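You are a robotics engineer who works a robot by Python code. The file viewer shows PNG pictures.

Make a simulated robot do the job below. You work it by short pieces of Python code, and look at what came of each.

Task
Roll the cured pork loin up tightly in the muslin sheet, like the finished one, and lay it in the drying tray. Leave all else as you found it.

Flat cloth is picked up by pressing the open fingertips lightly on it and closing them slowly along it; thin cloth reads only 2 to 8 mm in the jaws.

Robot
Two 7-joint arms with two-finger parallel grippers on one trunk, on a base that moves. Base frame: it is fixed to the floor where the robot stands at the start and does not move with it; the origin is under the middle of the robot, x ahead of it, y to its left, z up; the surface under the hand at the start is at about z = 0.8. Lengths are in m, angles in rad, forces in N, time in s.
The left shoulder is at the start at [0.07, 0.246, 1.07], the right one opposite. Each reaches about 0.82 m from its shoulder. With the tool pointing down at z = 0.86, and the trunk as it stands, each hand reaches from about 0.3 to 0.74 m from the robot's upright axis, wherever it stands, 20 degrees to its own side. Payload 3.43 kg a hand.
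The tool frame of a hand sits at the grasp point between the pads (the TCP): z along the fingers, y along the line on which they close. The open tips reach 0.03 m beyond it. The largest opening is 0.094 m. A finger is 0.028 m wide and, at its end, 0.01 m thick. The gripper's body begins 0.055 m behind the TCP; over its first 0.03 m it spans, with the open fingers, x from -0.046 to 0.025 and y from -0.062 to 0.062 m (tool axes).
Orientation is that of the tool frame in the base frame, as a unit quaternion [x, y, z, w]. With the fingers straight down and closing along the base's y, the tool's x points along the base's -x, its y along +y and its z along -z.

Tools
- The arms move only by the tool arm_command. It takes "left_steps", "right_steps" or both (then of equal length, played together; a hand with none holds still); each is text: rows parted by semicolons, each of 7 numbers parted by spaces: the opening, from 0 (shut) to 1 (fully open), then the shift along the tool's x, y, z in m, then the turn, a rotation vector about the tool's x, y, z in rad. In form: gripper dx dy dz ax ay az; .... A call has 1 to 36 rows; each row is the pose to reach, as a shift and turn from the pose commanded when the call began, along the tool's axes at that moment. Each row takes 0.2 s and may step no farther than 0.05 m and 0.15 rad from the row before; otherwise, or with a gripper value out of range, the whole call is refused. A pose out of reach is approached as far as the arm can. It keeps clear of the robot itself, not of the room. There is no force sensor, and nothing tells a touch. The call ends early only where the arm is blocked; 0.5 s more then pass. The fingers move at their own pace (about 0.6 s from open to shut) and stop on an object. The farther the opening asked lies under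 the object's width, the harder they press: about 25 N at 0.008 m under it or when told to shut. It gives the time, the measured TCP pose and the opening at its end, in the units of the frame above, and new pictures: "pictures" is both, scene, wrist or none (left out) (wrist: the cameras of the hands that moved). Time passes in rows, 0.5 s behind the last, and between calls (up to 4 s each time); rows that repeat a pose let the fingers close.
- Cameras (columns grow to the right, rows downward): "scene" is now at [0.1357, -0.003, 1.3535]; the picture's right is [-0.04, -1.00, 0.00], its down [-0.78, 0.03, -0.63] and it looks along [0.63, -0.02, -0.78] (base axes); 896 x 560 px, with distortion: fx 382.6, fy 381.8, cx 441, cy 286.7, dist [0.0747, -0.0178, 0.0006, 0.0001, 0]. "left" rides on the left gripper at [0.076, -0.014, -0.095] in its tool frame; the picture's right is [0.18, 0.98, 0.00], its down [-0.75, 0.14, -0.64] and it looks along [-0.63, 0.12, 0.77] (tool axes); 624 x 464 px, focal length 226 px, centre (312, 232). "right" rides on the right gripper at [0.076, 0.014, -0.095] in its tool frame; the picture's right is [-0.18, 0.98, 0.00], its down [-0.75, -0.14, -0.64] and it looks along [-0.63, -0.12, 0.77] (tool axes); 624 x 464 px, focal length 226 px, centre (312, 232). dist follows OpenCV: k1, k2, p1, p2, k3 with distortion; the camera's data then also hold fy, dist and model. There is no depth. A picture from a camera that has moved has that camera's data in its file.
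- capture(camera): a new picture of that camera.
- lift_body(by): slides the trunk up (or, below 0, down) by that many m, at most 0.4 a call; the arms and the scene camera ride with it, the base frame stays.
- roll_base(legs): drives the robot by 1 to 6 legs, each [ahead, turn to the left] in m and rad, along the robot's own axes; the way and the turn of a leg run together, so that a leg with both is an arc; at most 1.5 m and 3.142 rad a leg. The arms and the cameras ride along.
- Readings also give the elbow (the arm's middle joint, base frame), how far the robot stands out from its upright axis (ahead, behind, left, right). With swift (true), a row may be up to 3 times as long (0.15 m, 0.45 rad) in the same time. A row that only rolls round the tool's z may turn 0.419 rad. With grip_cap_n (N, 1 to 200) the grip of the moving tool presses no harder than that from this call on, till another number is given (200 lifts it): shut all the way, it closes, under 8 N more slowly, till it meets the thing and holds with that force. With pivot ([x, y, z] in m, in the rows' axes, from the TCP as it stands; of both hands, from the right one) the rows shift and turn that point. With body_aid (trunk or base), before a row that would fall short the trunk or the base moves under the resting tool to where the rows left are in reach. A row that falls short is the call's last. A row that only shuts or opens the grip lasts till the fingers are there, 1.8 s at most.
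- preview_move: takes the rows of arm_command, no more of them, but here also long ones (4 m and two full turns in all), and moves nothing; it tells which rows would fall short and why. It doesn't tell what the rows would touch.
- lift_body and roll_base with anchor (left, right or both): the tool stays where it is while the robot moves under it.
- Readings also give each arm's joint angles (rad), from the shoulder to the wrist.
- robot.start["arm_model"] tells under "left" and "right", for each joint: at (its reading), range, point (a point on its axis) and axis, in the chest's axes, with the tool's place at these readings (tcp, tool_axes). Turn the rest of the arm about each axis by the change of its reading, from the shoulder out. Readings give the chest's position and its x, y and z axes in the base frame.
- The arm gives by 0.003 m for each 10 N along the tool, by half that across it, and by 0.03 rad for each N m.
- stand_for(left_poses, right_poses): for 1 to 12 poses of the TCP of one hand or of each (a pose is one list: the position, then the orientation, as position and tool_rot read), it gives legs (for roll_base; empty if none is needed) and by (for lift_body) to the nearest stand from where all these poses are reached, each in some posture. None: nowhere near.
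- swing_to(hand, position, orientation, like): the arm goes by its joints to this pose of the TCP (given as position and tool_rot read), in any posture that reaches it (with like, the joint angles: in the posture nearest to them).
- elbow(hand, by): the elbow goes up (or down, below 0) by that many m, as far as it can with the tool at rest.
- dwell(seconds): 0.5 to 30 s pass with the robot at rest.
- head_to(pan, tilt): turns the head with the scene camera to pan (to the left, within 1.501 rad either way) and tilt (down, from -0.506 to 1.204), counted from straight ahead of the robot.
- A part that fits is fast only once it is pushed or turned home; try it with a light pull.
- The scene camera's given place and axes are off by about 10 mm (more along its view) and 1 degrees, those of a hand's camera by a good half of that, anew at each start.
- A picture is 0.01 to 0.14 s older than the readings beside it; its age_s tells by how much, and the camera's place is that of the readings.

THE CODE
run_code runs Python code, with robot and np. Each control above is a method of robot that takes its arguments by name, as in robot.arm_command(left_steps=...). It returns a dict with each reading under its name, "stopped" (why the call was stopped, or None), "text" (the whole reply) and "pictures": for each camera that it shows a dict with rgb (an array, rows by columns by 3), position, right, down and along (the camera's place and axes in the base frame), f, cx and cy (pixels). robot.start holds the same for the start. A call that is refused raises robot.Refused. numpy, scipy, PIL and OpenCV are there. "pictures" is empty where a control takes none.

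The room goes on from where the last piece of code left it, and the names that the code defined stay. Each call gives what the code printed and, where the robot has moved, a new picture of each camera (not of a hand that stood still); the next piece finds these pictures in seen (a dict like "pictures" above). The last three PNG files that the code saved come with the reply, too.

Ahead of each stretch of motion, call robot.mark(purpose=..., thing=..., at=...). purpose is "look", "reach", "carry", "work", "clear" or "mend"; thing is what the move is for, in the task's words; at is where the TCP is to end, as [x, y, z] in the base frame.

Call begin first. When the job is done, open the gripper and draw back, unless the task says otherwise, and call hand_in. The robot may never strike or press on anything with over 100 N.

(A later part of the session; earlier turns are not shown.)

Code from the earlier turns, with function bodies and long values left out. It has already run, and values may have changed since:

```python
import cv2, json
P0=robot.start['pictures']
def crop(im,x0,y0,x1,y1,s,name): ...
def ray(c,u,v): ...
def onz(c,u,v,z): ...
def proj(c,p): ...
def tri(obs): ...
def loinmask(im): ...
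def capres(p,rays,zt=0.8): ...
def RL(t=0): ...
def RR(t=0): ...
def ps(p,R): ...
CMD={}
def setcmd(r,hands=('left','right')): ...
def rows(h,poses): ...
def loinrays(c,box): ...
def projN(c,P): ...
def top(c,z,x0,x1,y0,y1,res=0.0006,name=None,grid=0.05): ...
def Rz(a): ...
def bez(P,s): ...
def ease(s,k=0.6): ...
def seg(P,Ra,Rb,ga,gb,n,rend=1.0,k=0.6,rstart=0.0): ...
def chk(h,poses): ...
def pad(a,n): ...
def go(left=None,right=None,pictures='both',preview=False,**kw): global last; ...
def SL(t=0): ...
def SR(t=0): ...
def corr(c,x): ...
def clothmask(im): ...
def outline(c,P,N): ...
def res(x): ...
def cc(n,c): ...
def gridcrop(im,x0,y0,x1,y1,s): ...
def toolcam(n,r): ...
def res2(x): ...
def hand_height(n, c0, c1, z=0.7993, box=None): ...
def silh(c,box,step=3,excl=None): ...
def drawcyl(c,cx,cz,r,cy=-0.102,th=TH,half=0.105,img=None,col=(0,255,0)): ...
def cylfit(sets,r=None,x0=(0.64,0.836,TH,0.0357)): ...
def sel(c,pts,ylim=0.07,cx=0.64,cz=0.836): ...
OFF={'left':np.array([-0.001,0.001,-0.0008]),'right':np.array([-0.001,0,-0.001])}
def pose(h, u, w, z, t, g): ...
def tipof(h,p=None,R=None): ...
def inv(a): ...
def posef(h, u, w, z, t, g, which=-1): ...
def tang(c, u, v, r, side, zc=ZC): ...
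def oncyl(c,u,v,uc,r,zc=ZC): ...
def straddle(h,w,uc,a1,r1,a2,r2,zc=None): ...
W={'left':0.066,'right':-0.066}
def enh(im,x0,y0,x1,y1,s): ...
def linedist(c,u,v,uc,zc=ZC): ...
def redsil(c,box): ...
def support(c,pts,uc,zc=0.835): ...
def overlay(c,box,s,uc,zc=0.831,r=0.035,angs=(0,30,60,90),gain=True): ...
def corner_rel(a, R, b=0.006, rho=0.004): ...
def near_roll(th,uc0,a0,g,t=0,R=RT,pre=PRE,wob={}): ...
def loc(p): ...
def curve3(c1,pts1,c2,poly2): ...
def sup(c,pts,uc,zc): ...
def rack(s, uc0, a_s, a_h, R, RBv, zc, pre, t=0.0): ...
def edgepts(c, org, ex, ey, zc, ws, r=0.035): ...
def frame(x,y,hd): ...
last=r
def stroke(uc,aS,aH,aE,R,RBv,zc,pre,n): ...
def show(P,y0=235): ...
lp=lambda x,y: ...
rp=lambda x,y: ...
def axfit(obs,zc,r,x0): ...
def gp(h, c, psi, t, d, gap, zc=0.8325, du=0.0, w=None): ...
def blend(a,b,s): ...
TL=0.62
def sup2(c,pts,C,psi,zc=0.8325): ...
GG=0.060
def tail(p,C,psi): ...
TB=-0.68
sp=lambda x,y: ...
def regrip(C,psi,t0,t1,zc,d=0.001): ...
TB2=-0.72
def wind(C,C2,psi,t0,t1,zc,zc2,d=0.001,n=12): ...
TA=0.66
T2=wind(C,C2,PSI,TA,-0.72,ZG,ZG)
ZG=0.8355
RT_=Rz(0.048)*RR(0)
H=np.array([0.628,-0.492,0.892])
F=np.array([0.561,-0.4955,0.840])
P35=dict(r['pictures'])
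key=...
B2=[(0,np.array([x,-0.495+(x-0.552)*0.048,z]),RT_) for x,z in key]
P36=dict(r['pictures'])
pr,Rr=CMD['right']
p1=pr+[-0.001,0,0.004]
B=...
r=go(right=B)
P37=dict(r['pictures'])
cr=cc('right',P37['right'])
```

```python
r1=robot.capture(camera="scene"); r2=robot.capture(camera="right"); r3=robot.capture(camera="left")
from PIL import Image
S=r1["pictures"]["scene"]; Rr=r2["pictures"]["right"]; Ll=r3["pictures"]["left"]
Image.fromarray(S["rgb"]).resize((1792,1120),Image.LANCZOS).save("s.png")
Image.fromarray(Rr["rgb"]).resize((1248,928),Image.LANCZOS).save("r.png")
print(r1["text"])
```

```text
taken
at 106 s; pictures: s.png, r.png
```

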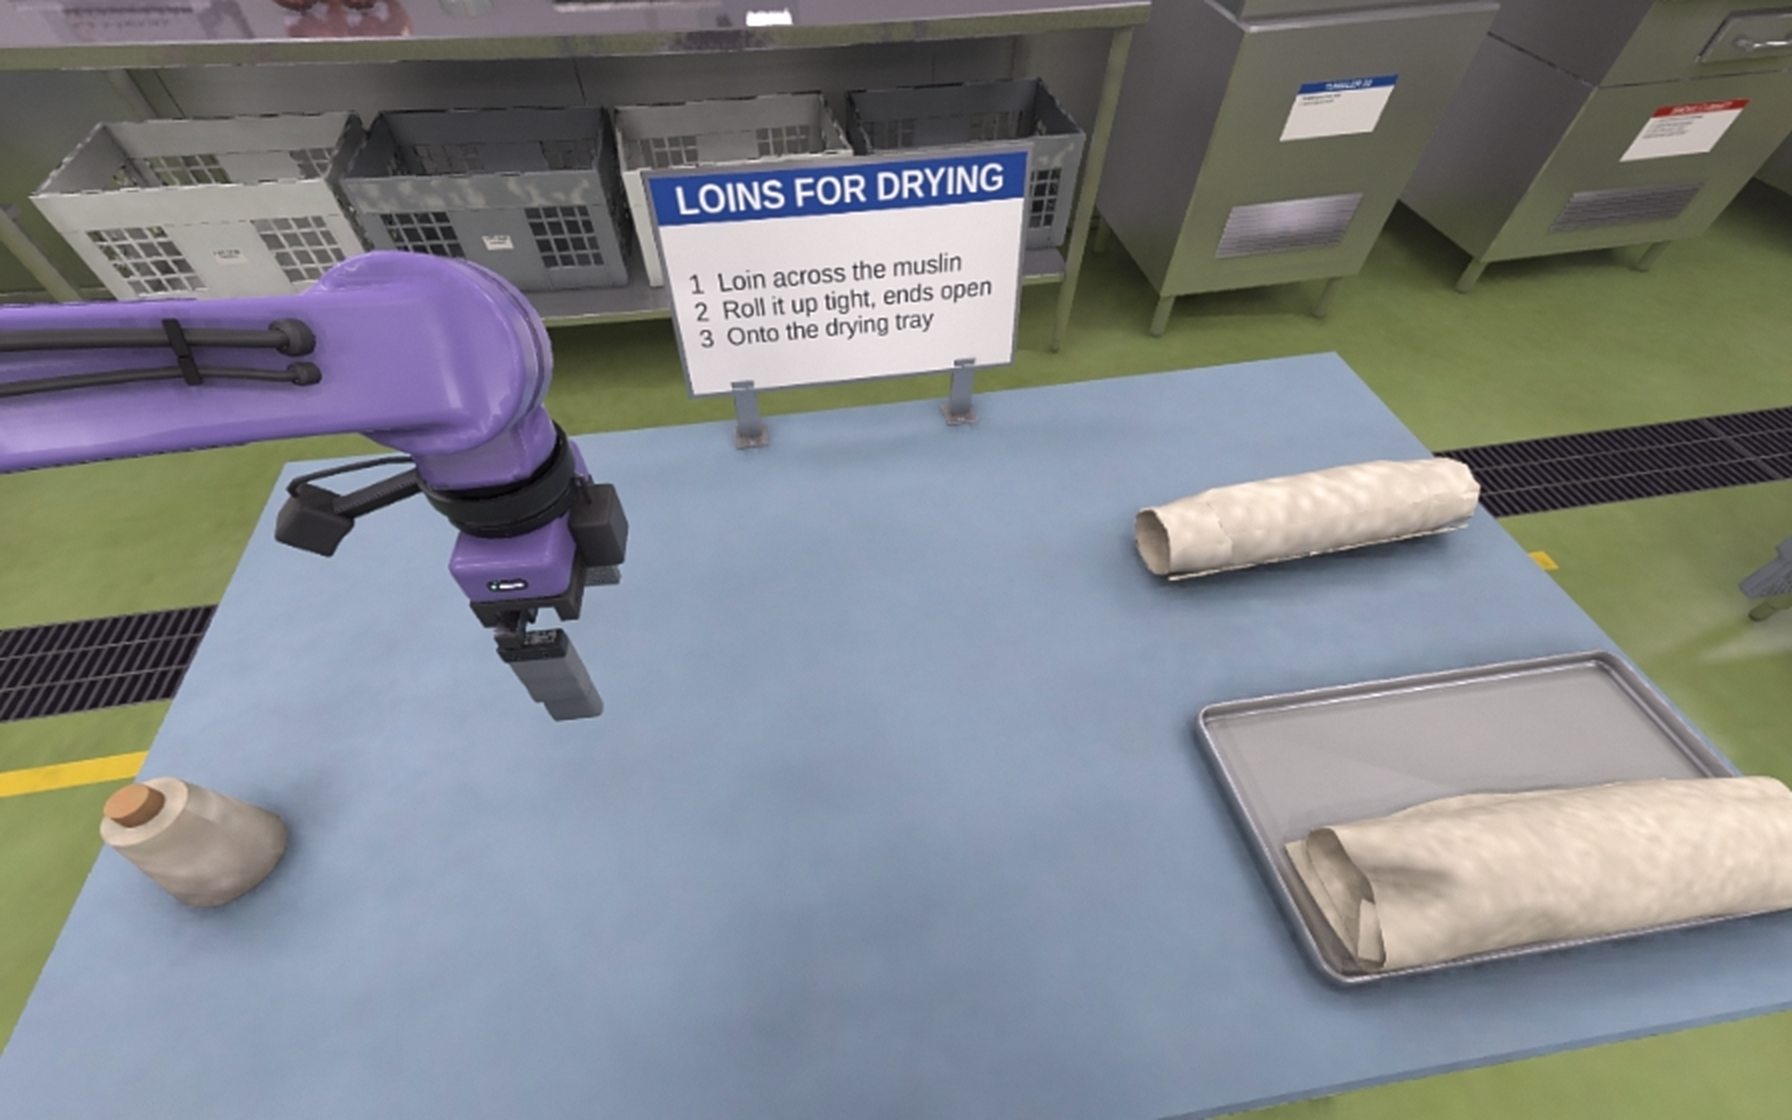

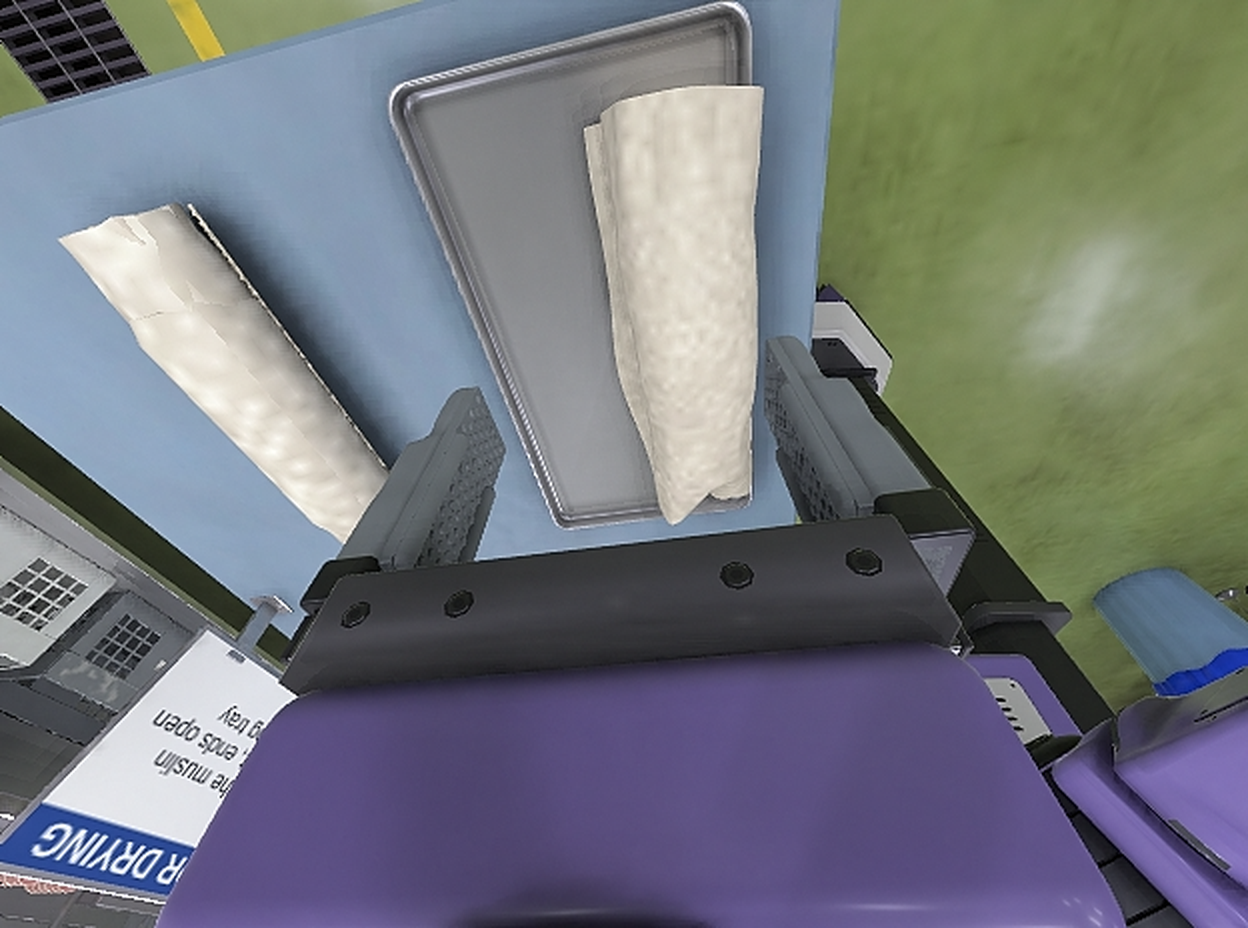

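```python
cs=cc('scene',S); cr=cc('right',Rr)
crop(S["rgb"],620,360,896,510,6,"a.png")
crop(Rr["rgb"],270,20,410,280,5,"b.png")
top(cr,0.804,0.44,0.90,-0.72,-0.28,0.0005,"c.png")
print(cr['position'],cs['position'])
print(CMD['right'][0],CMD['right'][1].as_matrix(),OFF,W)
print(last['text'])
```

```text
[ 0.5438 -0.6505  1.1323] [ 0.3833 -0.0212  1.3658]
[ 0.558 -0.57   1.031] [[ 0.048  -0.9988  0.    ]
 [-0.9988 -0.048  -0.    ]
 [ 0.      0.     -1.    ]] {'left': array([-0.001 ,  0.001 , -0.0008]), 'right': array([-0.001,  0.   , -0.001])} {'left': 0.066, 'right': -0.066}
time: 105.9
left_position: [0.6919, 0.1324, 0.9759]
left_tool_rot: [0.71, 0.705, 0.0, -0.001]
left_finger_gap: 0.0936
left_joint angles: [2.546, 0.78, 0.791, 2.093, -0.545, -1.539, -0.08]
left_elbow: [0.5082, 0.406, 1.2408]
right_position: [0.5562, -0.5674, 1.0282]
right_tool_rot: [0.723, -0.691, 0.001, -0.002]
right_finger_gap: 0.094
right_joint angles: [1.95, 1.773, 1.676, 1.887, -0.253, -2.8, -0.333]
right_elbow: [0.2575, -0.5532, 1.0616]
right joints allow a turn about the tool's z of: [3.84, -2.618]
trunk travel left (down, up): [-0.649, 0.191]
robot x, y, heading: [0.2648, -0.0174, -0.089]
stands out: [0.48, 0.272, 0.511, 0.632]
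chest position: [0.2615, -0.0144, 1.0716]
chest axes: [[0.9966, -0.0824, -0.0001], [0.0824, 0.9966, 0.0001], [0.0001, -0.0001, 1.0]]
head pan, tilt: [-0.035, 0.89]
at 106 s; pictures: a.png, b.png, c.png
```

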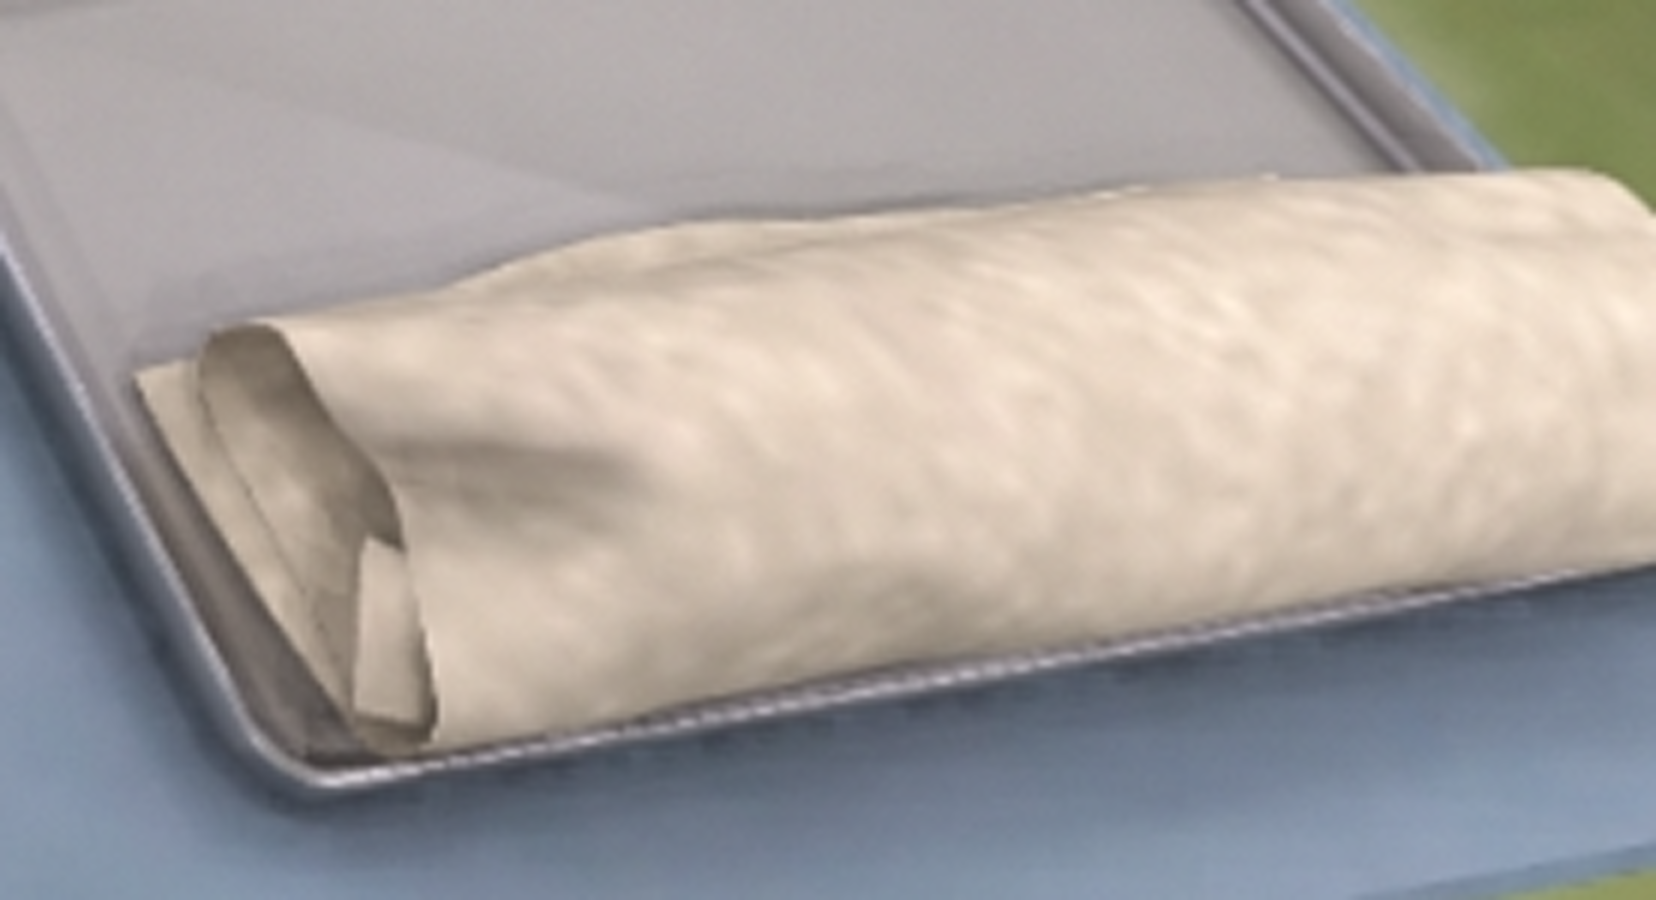

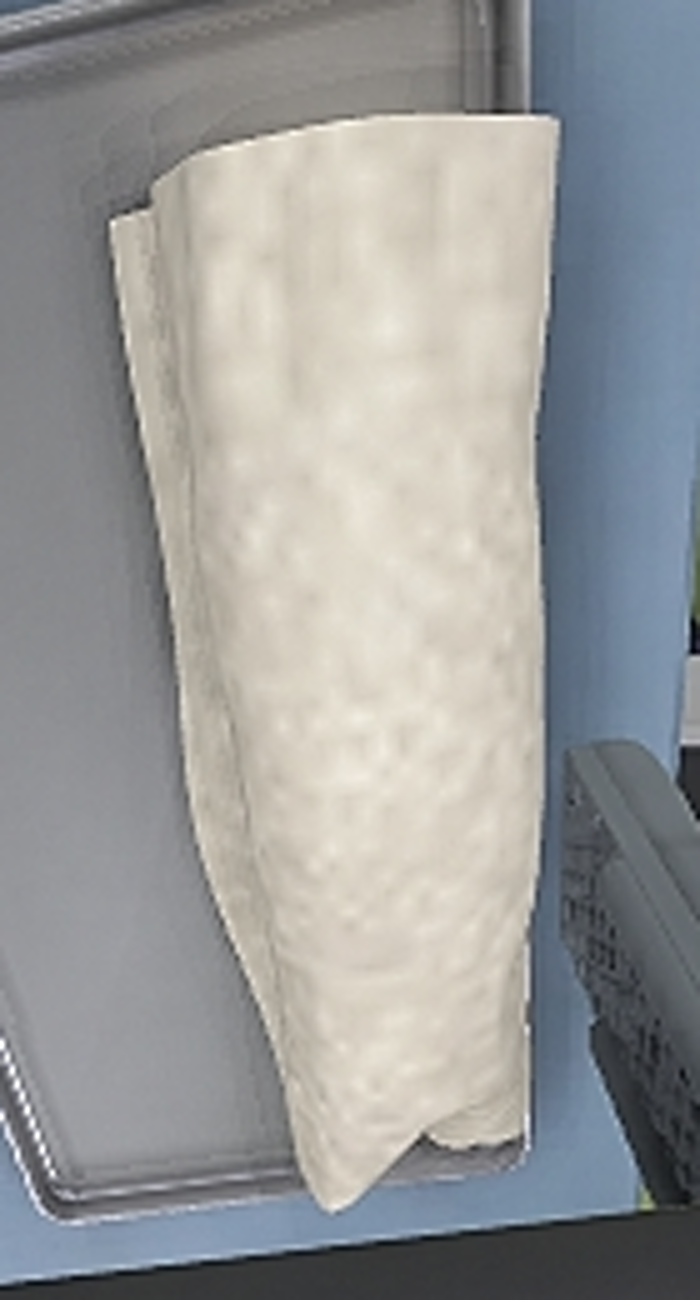

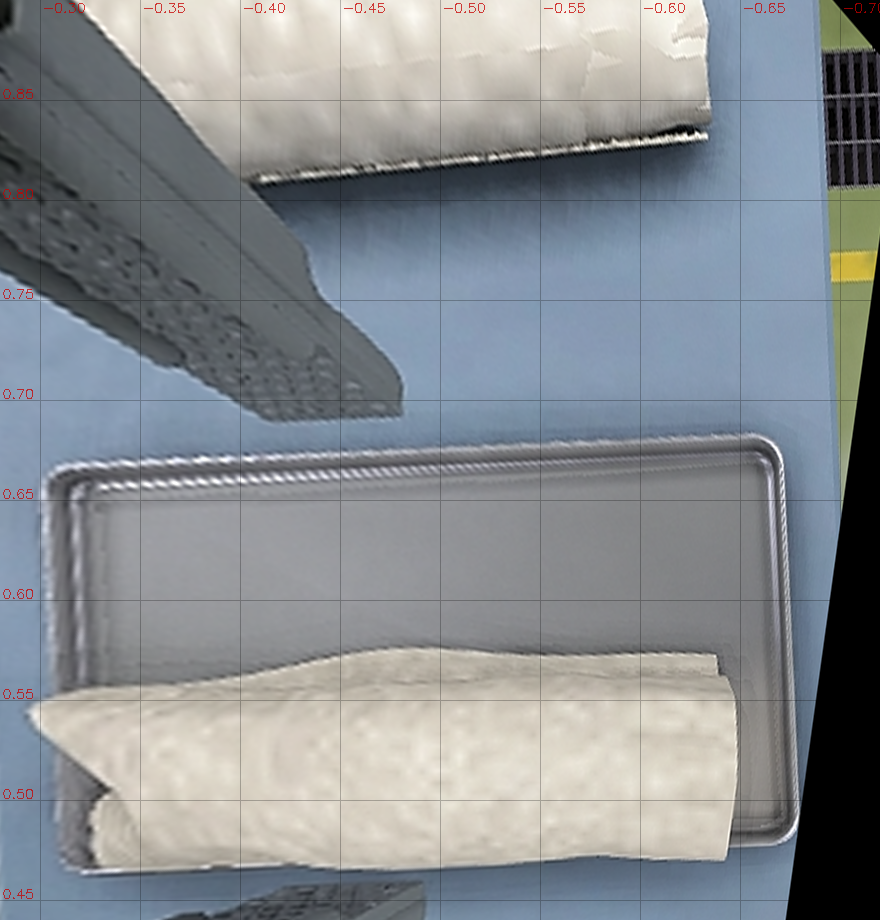

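```python
psi=0.045; C=(0.515,-0.49); ZC=0.840
# right-cam silhouettes (from b.png, scale 5, origin 270,20)
near=[(556,125),(545,300),(537,450),(545,600),(545,750),(538,880),(528,1000)]
far=[(158,230),(180,420),(197,560),(225,700),(250,830),(275,980),(290,1100)]
f=lambda P,s,x0,y0:[(x0+(u+.5)/s-.5,y0+(v+.5)/s-.5) for u,v in P]
print(sup2(cr,f(near,5,270,20),C,psi,ZC)); print(sup2(cr,f(far,5,270,20),C,psi,ZC))
topS=[(330,315),(450,291),(650,268),(850,238),(1000,212),(1200,190),(1400,174),(1560,168)]
print(sup2(cs,f(topS,6,620,360),C,psi,ZC))
print('tail',[np.round(onz(cr,u,v,0.805),4) for u,v in f([(111,220),(145,450),(178,660),(192,830),(240,950),(280,1040)],5,270,20)])
print('tail scene',[np.round(onz(cs,u,v,0.805),4) for u,v in f([(135,375),(460,285),(600,238),(720,220),(850,215),(1130,188)],6,620,360)])
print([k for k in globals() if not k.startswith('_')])
print(robot.start['arm_model']['right'])
```

```text
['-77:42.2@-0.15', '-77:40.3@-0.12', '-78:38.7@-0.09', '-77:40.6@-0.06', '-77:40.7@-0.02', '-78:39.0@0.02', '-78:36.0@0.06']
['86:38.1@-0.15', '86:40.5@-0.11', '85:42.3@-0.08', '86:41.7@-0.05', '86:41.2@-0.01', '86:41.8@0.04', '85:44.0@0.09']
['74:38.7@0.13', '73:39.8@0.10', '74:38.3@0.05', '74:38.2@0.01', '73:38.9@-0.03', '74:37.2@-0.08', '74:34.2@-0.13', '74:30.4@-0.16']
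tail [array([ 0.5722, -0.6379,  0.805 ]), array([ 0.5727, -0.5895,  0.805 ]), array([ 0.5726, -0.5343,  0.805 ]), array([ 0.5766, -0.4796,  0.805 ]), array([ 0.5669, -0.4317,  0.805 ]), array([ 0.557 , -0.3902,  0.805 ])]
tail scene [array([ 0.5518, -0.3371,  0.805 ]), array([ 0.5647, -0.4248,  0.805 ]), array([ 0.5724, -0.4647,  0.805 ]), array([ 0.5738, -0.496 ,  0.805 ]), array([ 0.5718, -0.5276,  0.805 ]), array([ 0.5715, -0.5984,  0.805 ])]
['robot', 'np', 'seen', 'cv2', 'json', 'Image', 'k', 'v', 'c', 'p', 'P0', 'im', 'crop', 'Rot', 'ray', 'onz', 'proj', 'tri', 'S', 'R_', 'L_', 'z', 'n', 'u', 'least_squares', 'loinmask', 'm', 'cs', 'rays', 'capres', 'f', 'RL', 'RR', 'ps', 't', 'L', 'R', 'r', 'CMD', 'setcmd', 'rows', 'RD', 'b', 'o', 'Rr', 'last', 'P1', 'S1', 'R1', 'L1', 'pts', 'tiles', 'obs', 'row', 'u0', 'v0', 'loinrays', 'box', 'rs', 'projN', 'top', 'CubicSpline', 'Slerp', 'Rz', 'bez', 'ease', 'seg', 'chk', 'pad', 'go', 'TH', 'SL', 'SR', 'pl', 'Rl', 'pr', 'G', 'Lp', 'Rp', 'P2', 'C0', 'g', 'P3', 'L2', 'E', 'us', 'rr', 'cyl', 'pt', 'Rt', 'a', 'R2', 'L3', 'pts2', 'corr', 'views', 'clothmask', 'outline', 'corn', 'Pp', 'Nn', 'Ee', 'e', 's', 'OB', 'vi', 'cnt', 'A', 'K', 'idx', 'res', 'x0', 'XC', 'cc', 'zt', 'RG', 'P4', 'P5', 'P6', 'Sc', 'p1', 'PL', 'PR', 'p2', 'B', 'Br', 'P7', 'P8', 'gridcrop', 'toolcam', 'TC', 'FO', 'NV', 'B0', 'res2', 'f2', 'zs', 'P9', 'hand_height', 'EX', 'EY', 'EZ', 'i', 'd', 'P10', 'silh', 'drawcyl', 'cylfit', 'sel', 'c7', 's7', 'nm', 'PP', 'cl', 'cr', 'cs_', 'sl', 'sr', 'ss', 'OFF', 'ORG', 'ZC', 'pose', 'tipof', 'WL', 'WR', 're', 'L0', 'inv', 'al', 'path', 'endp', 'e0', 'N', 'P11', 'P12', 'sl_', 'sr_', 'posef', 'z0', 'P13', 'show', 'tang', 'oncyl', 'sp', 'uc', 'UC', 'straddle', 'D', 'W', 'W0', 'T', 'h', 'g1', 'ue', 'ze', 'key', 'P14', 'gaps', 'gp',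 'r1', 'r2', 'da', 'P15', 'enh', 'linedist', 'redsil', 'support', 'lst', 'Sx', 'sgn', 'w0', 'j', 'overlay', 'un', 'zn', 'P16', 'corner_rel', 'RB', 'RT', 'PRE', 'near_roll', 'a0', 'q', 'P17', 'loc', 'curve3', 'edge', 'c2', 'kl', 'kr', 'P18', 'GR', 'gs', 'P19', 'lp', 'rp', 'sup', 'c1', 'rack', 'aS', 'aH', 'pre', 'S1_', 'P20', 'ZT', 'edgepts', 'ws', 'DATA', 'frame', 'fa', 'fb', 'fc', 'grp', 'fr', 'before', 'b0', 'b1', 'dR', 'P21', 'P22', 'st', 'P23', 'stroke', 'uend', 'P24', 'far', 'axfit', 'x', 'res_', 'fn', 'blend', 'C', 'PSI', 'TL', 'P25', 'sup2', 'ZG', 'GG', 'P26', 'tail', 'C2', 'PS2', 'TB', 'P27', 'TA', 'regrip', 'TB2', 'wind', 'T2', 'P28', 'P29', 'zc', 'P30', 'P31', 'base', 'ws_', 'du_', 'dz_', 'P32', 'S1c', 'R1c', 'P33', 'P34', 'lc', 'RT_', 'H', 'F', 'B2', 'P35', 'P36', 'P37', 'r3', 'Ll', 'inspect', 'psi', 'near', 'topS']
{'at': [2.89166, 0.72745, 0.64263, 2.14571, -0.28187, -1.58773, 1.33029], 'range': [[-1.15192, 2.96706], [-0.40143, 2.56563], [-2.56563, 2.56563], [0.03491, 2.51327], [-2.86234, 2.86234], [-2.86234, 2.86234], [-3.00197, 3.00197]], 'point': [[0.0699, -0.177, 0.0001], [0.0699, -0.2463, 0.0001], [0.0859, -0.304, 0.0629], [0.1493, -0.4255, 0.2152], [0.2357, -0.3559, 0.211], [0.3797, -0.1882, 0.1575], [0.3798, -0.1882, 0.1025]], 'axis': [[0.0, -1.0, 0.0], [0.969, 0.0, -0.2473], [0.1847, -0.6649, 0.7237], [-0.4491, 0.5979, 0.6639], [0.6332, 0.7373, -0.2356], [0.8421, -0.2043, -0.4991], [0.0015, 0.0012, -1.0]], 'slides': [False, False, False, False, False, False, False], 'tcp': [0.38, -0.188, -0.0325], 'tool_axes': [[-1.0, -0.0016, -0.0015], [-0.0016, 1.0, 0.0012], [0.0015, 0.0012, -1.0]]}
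at 106 s; pictures: none, as the robot has not moved
```

```python
print(ZG,GG,TA,TB,TB2,T2,TL)
print(CMD)
# tray corners in both cameras for the rim height
crop(S["rgb"],590,340,650,390,14,"a.png")
crop(Rr["rgb"],260,230,320,280,14,"b.png")
for k in ('P34','P35','P36'):
    print(k,list(globals()[k].keys()))
```

```text
0.8355 0.06 0.66 -0.68 -0.72 {'left': [(0.6382978723404255, array([ 0.715 , -0.033 ,  0.8578]), Rotation.from_matrix(array([[ 0.    ,  0.79  ,  0.6131],
                            [ 1.    ,  0.    ,  0.    ],
                            [ 0.    ,  0.6131, -0.79  ]]))), (0.6382978723404255, array([ 0.7165, -0.033 ,  0.8592]), Rotation.from_matrix(array([[ 0.    ,  0.834 ,  0.5518],
                            [ 1.    ,  0.    ,  0.    ],
                            [ 0.    ,  0.5518, -0.834 ]]))), (0.6382978723404255, array([ 0.7186, -0.033 ,  0.8607]), Rotation.from_matrix(array([[ 0.    ,  0.8835,  0.4684],
                            [ 1.    ,  0.    ,  0.    ],
                            [ 0.    ,  0.4684, -0.8835]]))), (0.6382978723404255, array([ 0.7214, -0.033 ,  0.8622]), Rotation.from_matrix(array([[ 0.    ,  0.9312,  0.3646],
                            [ 1.    ,  0.    ,  0.    ],
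                            [ 0.    ,  0.3646, -0.9312]]))), (0.6382978723404255, array([ 0.7248, -0.033 ,  0.8634]), Rotation.from_matrix(array([[ 0.    ,  0.9699,  0.2435],
                            [ 1.    ,  0.    ,  0.    ],
                            [ 0.    ,  0.2435, -0.9699]]))), (0.6382978723404255, array([ 0.7285, -0.033 ,  0.8641]), Rotation.from_matrix(array([[ 0.    ,  0.9939,  0.1099],
                            [ 1.    ,  0.    ,  0.    ],
                            [ 0.    ,  0.1099, -0.9939]]))), (0.6382978723404255, array([ 0.7324, -0.033 ,  0.8643]), Rotation.from_matrix(array([[ 0.    ,  0.9996, -0.03  ],
                            [ 1.    ,  0.    ,  0.    ],
                            [ 0.    , -0.03  , -0.9996]]))), (0.6382978723404255, array([ 0.7363, -0.033 ,  0.8639]), Rotation.from_matrix(array([[ 0.    ,  0.9856, -0.1693],
                            [ 1.    ,  0.    ,  0.    ],
                            [ 0.    , -0.1693, -0.9856]]))), (0.6382978723404255, array([ 0.74  , -0.033 ,  0.8629]), Rotation.from_matrix(array([[ 0.    ,  0.9535, -0.3012],
                            [ 1.    ,  0.    ,  0.    ],
                            [ 0.    , -0.3012, -0.9535]]))), (0.6382978723404255, array([ 0.7433, -0.033 ,  0.8614]), Rotation.from_matrix(array([[ 0.    ,  0.9076, -0.4198],
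                            [ 1.    ,  0.    ,  0.    ],
                            [ 0.    , -0.4198, -0.9076]]))), (0.6382978723404255, array([ 0.746 , -0.033 ,  0.8598]), Rotation.from_matrix(array([[ 0.    ,  0.8538, -0.5206],
                            [ 1.    ,  0.    ,  0.    ],
                            [ 0.    , -0.5206, -0.8538]]))), (0.6382978723404255, array([ 0.748 , -0.033 ,  0.8581]), Rotation.from_matrix(array([[ 0.    ,  0.7994, -0.6008],
                            [ 1.    ,  0.    ,  0.    ],
                            [ 0.    , -0.6008, -0.7994]]))), (0.6382978723404255, array([ 0.7494, -0.033 ,  0.8566]), Rotation.from_matrix(array([[ 0.    ,  0.7518, -0.6594],
                            [ 1.    ,  0.    ,  0.    ],
                            [ 0.    , -0.6594, -0.7518]])))], 'right': [(0.6382978723404255, array([ 0.715, -0.164,  0.858]), Rotation.from_matrix(array([[ 0.    , -0.79  ,  0.6131],
                            [-1.    ,  0.    ,  0.    ],
                            [ 0.    , -0.6131, -0.79  ]]))), (0.6382978723404255, array([ 0.7165, -0.164 ,  0.8594]), Rotation.from_matrix(array([[ 0.    , -0.834 ,  0.5518],
                            [-1.    ,  0.    ,  0.    ],
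                            [ 0.    , -0.5518, -0.834 ]]))), (0.6382978723404255, array([ 0.7186, -0.164 ,  0.8609]), Rotation.from_matrix(array([[ 0.    , -0.8835,  0.4684],
                            [-1.    ,  0.    ,  0.    ],
                            [ 0.    , -0.4684, -0.8835]]))), (0.6382978723404255, array([ 0.7214, -0.164 ,  0.8624]), Rotation.from_matrix(array([[ 0.    , -0.9312,  0.3646],
                            [-1.    ,  0.    ,  0.    ],
                            [ 0.    , -0.3646, -0.9312]]))), (0.6382978723404255, array([ 0.7248, -0.164 ,  0.8636]), Rotation.from_matrix(array([[ 0.    , -0.9699,  0.2435],
                            [-1.    ,  0.    ,  0.    ],
                            [ 0.    , -0.2435, -0.9699]]))), (0.6382978723404255, array([ 0.7285, -0.164 ,  0.8643]), Rotation.from_matrix(array([[ 0.    , -0.9939,  0.1099],
                            [-1.    ,  0.    ,  0.    ],
                            [ 0.    , -0.1099, -0.9939]]))), (0.6382978723404255, array([ 0.7324, -0.164 ,  0.8645]), Rotation.from_matrix(array([[ 0.    , -0.9996, -0.03  ],
                            [-1.    ,  0.    ,  0.    ],
                            [ 0.    ,  0.03  , -0.9996]]))), (0.6382978723404255, array([ 0.7363, -0.164 ,  0.8641]), Rotation.from_matrix(array([[ 0.    , -0.9856, -0.1693],
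                            [-1.    ,  0.    ,  0.    ],
                            [ 0.    ,  0.1693, -0.9856]]))), (0.6382978723404255, array([ 0.74  , -0.164 ,  0.8631]), Rotation.from_matrix(array([[ 0.    , -0.9535, -0.3012],
                            [-1.    ,  0.    ,  0.    ],
                            [ 0.    ,  0.3012, -0.9535]]))), (0.6382978723404255, array([ 0.7433, -0.164 ,  0.8616]), Rotation.from_matrix(array([[ 0.    , -0.9076, -0.4198],
                            [-1.    ,  0.    ,  0.    ],
                            [ 0.    ,  0.4198, -0.9076]]))), (0.6382978723404255, array([ 0.746, -0.164,  0.86 ]), Rotation.from_matrix(array([[ 0.    , -0.8538, -0.5206],
                            [-1.    ,  0.    ,  0.    ],
                            [ 0.    ,  0.5206, -0.8538]]))), (0.6382978723404255, array([ 0.748 , -0.164 ,  0.8583]), Rotation.from_matrix(array([[ 0.    , -0.7994, -0.6008],
                            [-1.    ,  0.    ,  0.    ],
                            [ 0.    ,  0.6008, -0.7994]]))), (0.6382978723404255, array([ 0.7494, -0.164 ,  0.8568]), Rotation.from_matrix(array([[ 0.    , -0.7518, -0.6594],
                            [-1.    ,  0.    ,  0.    ],
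                            [ 0.    ,  0.6594, -0.7518]])))]} 0.62
{'left': (array([0.6905, 0.13  , 0.9773]), Rotation.from_matrix(array([[ 0.,  1.,  0.],
                            [ 1.,  0.,  0.],
                            [ 0.,  0., -1.]]))), 'right': (array([ 0.558, -0.57 ,  1.031]), Rotation.from_matrix(array([[ 0.048 , -0.9988,  0.    ],
                            [-0.9988, -0.048 , -0.    ],
                            [ 0.    ,  0.    , -1.    ]])))}
P34 ['scene', 'right']
P35 ['scene', 'right']
P36 ['scene', 'right']
at 106 s; pictures: a.png, b.png
```

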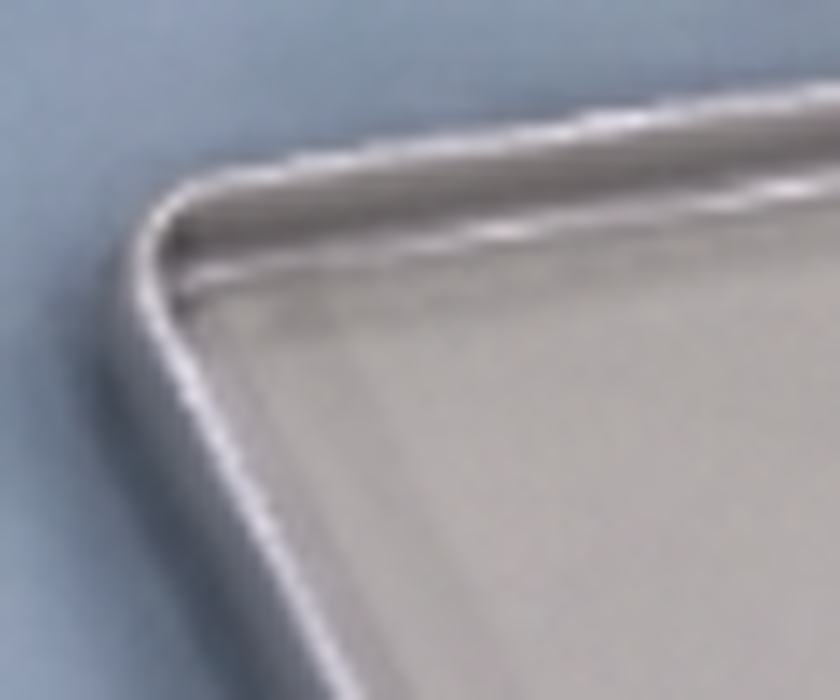

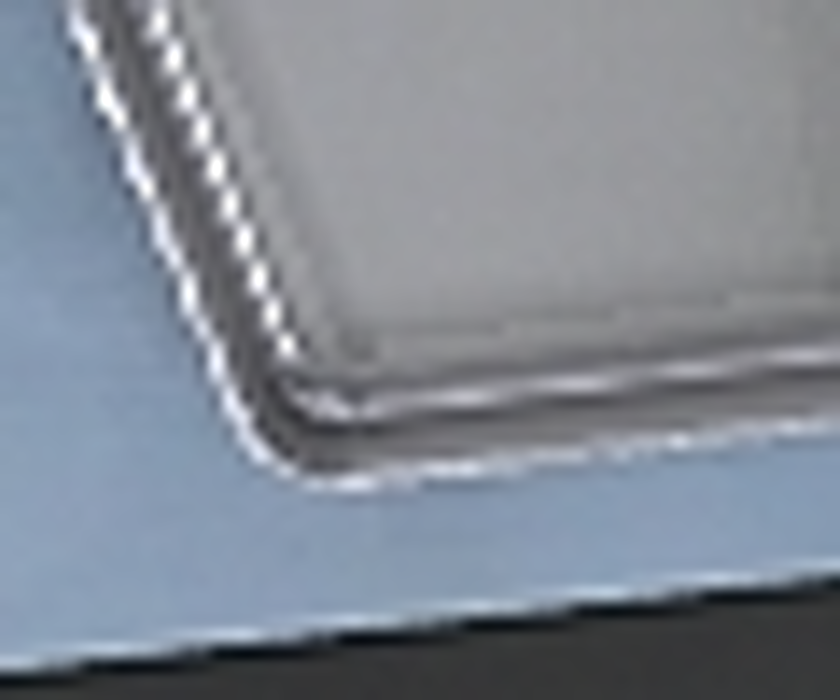

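```python
a=f([(168,205)],14,590,340)[0]; b=f([(270,462)],14,260,230)[0]
try: print(tri([(cs,*a),(cr,*b)]))
except Exception as e:
    print(e); print(tri((cs,*a),(cr,*b)))
ims=[globals()[k]['right']['rgb'] for k in ('P34','P35','P36','P37')]
Image.fromarray(np.vstack([np.hstack(ims[:2]),np.hstack(ims[2:])])).save('a.png')
ims=[cv2.resize(np.ascontiguousarray(globals()[k]['scene']['rgb'][300:560,560:896]),None,fx=2.4,fy=2.4,interpolation=cv2.INTER_CUBIC) for k in ('P34','P35','P36','P37')]
Image.fromarray(np.vstack([np.hstack(ims[:2]),np.hstack(ims[2:])])).save('b.png')
Image.fromarray(P0['scene']['rgb']).resize((1792,1120),Image.LANCZOS).save('c.png')
```

```text
(array([ 0.6601, -0.3191,  0.8146]), [0.0009, 0.0009])
at 106 s; pictures: a.png, b.png, c.png
```

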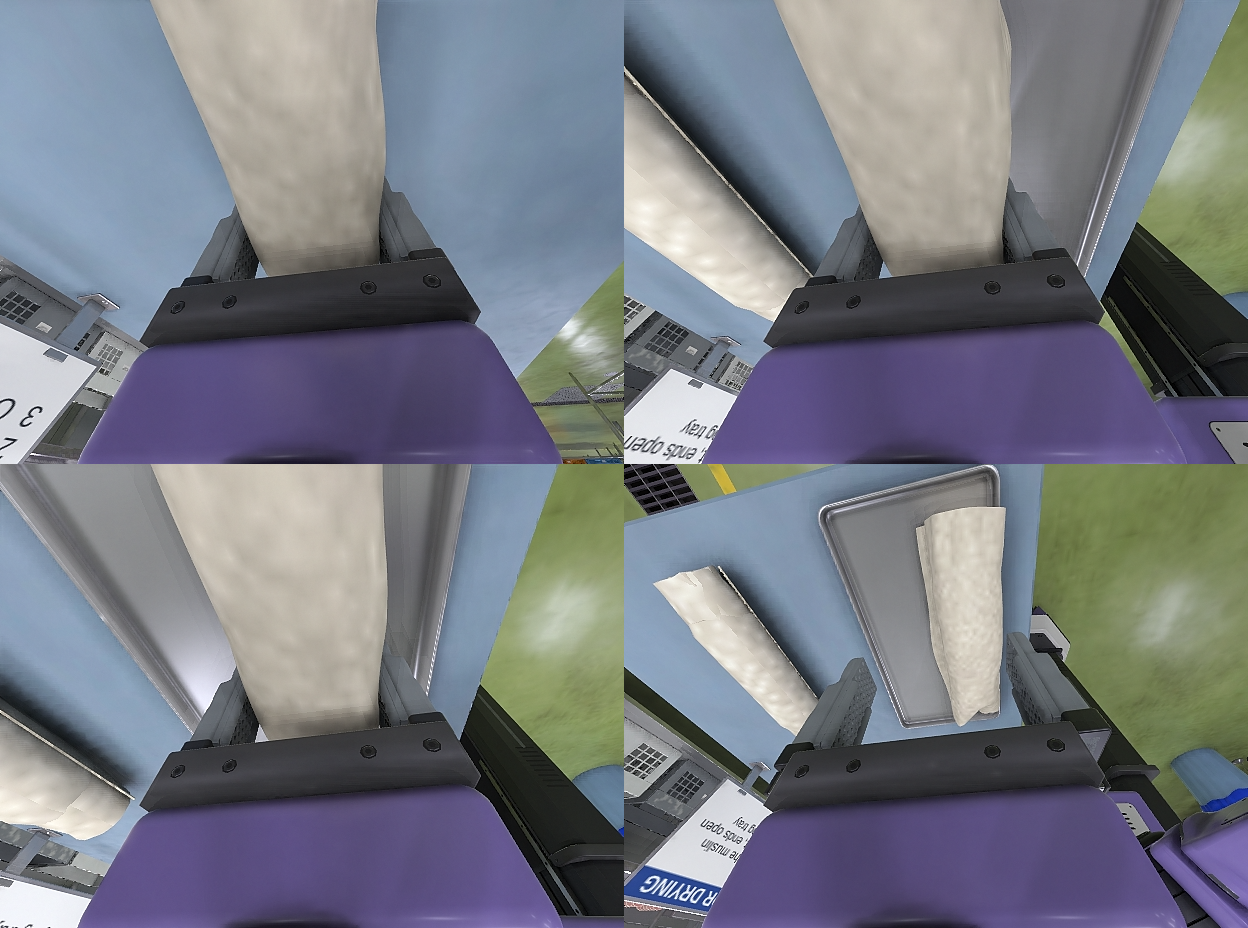

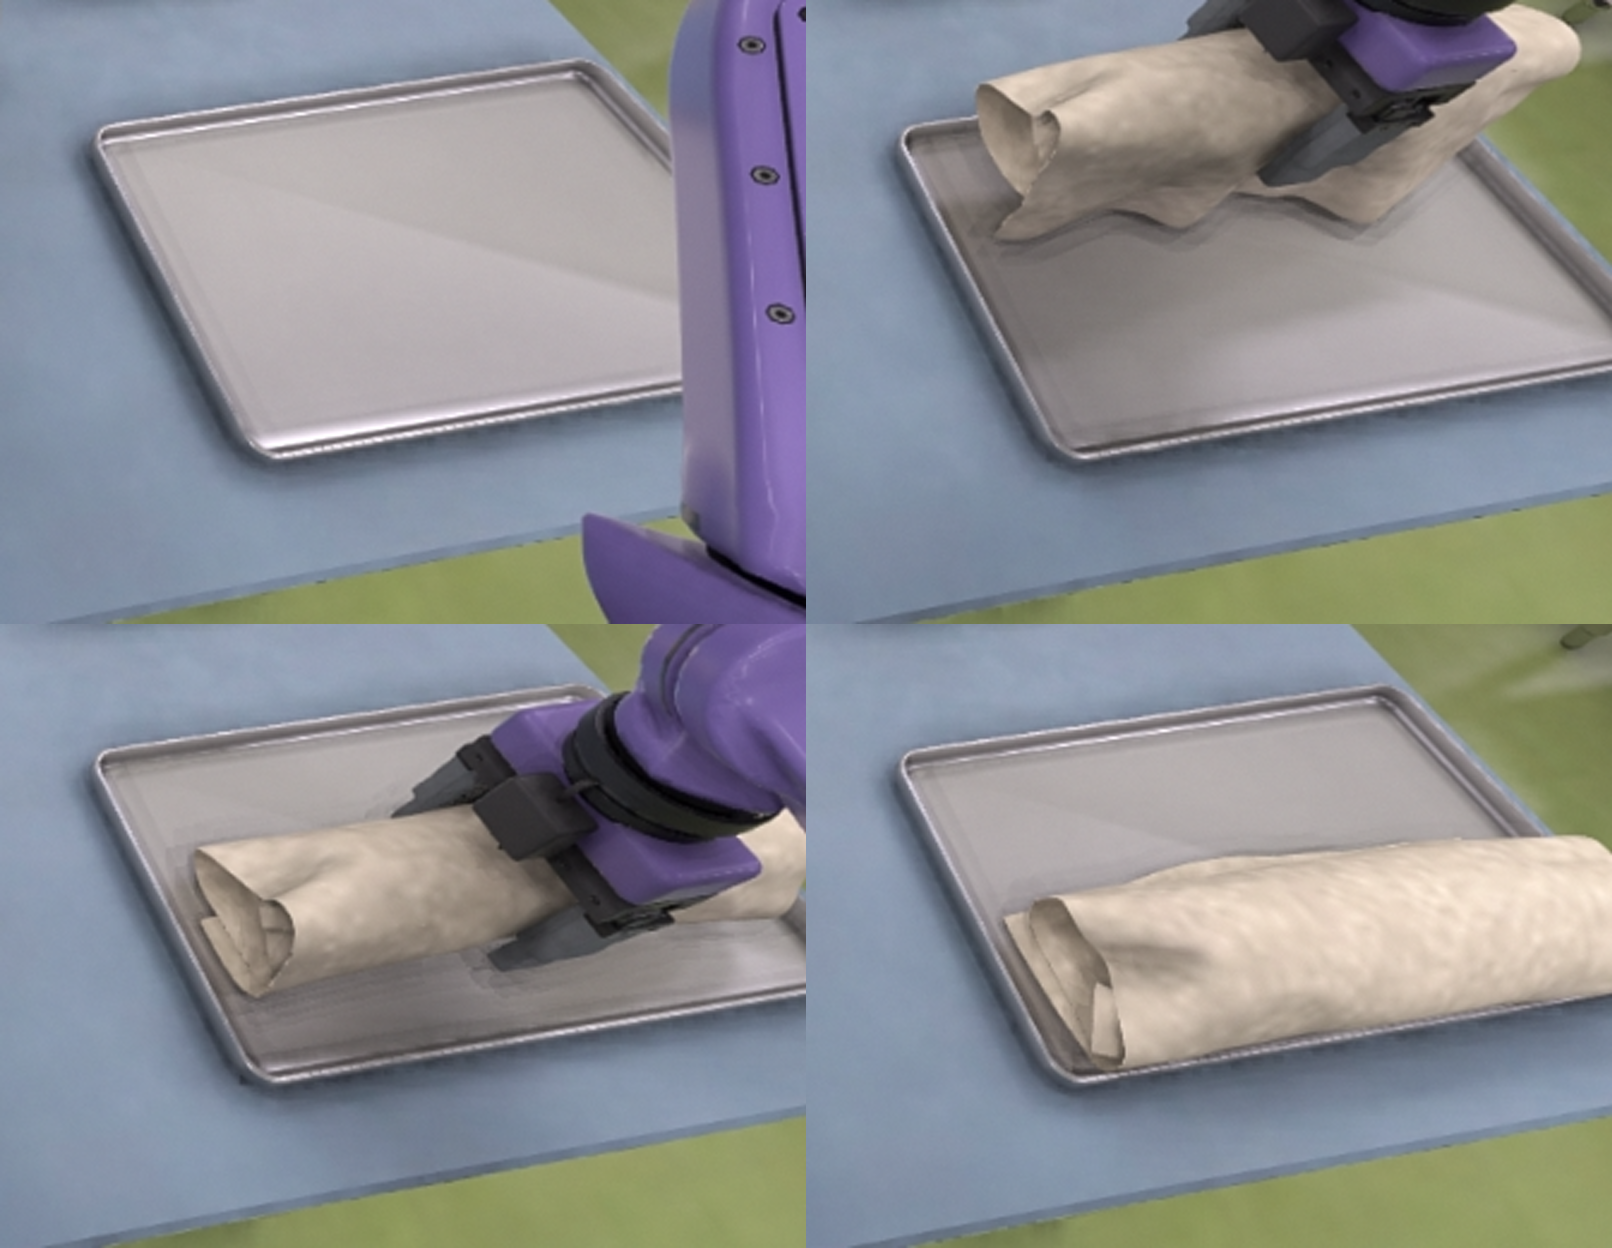

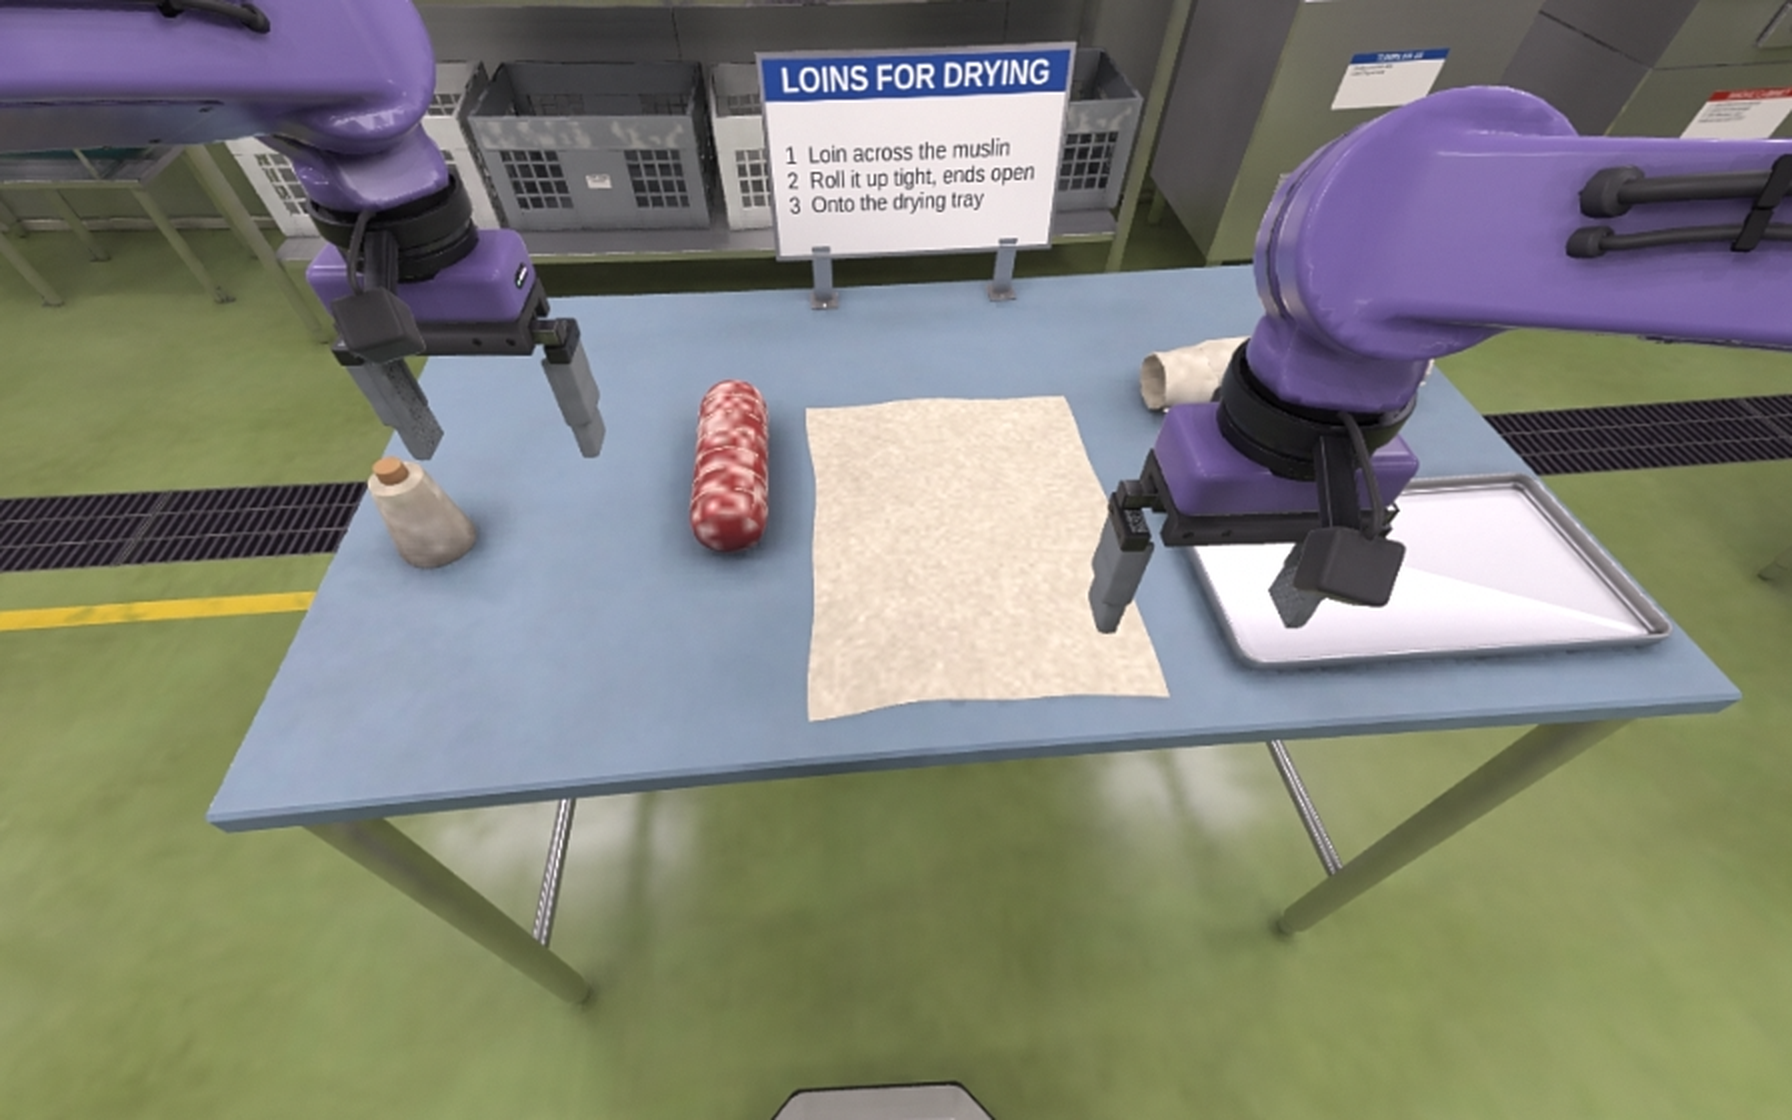

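```python
psi=0.046; CA=np.array([0.5155,-0.490]); CB=CA+0.012*np.array([np.cos(psi),np.sin(psi)]); t0,t1=0.27,-0.68; za,zb=0.8375,0.841
G0=gp('right',CA,psi,t0,0.0,0.094,za,w=0); tz=G0[2].apply([0,0,1.])
p0,R0_=CMD['right']
reach=seg([p0,p0+[-0.04,0.05,-0.02],G0[1]-0.10*tz,G0[1]],R0_,G0[2],1,1,9,rend=0.65,k=0.85)
close=[gp('right',CA,psi,t0,0.0,0.06,za,w=0)]
n=9
turn=[gp('right',CA+(CB-CA)*min(1,1.6*i/n),psi,t0+(t1-t0)*ease(i/n,0.45),0.0,0.06,za+(zb-za)*i/n,w=0) for i in range(1,n+1)]
for g,p,R in reach+turn: print(round(g,2),np.round(p,4))
go(right=reach+close+turn,preview=True)
```

```text
1.0 [ 0.5525 -0.5633  1.0281]
1.0 [ 0.5415 -0.5502  1.0209]
1.0 [ 0.5276 -0.5343  1.0084]
1.0 [ 0.5139 -0.5187  0.9896]
1.0 [ 0.5038 -0.506   0.9647]
1.0 [ 0.4995 -0.4972  0.9352]
1.0 [ 0.5008 -0.4925  0.9052]
1.0 [ 0.5052 -0.4907  0.8804]
1.0 [ 0.5085 -0.4904  0.8674]
0.64 [ 0.5128 -0.4902  0.8683]
0.64 [ 0.5178 -0.4899  0.8691]
0.64 [ 0.5233 -0.4897  0.8697]
0.64 [ 0.5292 -0.4894  0.8698]
0.64 [ 0.5351 -0.4891  0.8694]
0.64 [ 0.54   -0.4889  0.8685]
0.64 [ 0.5431 -0.4888  0.8674]
0.64 [ 0.5456 -0.4887  0.8662]
0.64 [ 0.5473 -0.4886  0.8653]
[(19, np.float64(0.031), 0.129)]
every row is in reach
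at 106 s; pictures: scene
```

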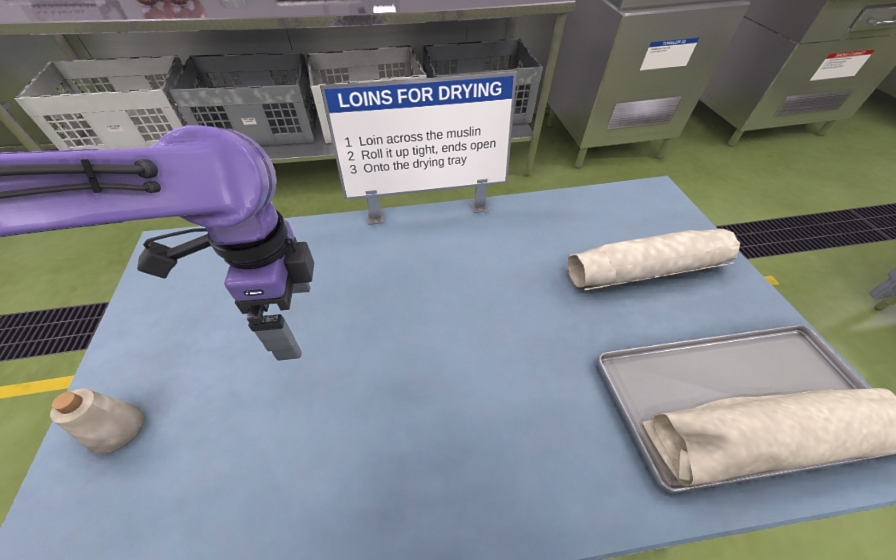

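```python
robot.mark(purpose="mend",thing="rolled pork loin in the drying tray",at=[float(x) for x in G0[1]])
r=go(right=reach); P38=r['pictures']
c_=cc('right',P38['right'])
crop(P38['scene']['rgb'],560,300,896,560,4,'a.png')
```

```text
right t 108.2 pos [0.5061, -0.4899, 0.8683] err [-0.0024  0.0005  0.0009] roterr [-0.0055  0.0003 -0.0054] gap 0.094 q [2.271, 2.449, 1.103, 2.459, -1.161, -2.121, -0.895]
at 108 s; pictures: scene, right, a.png
```

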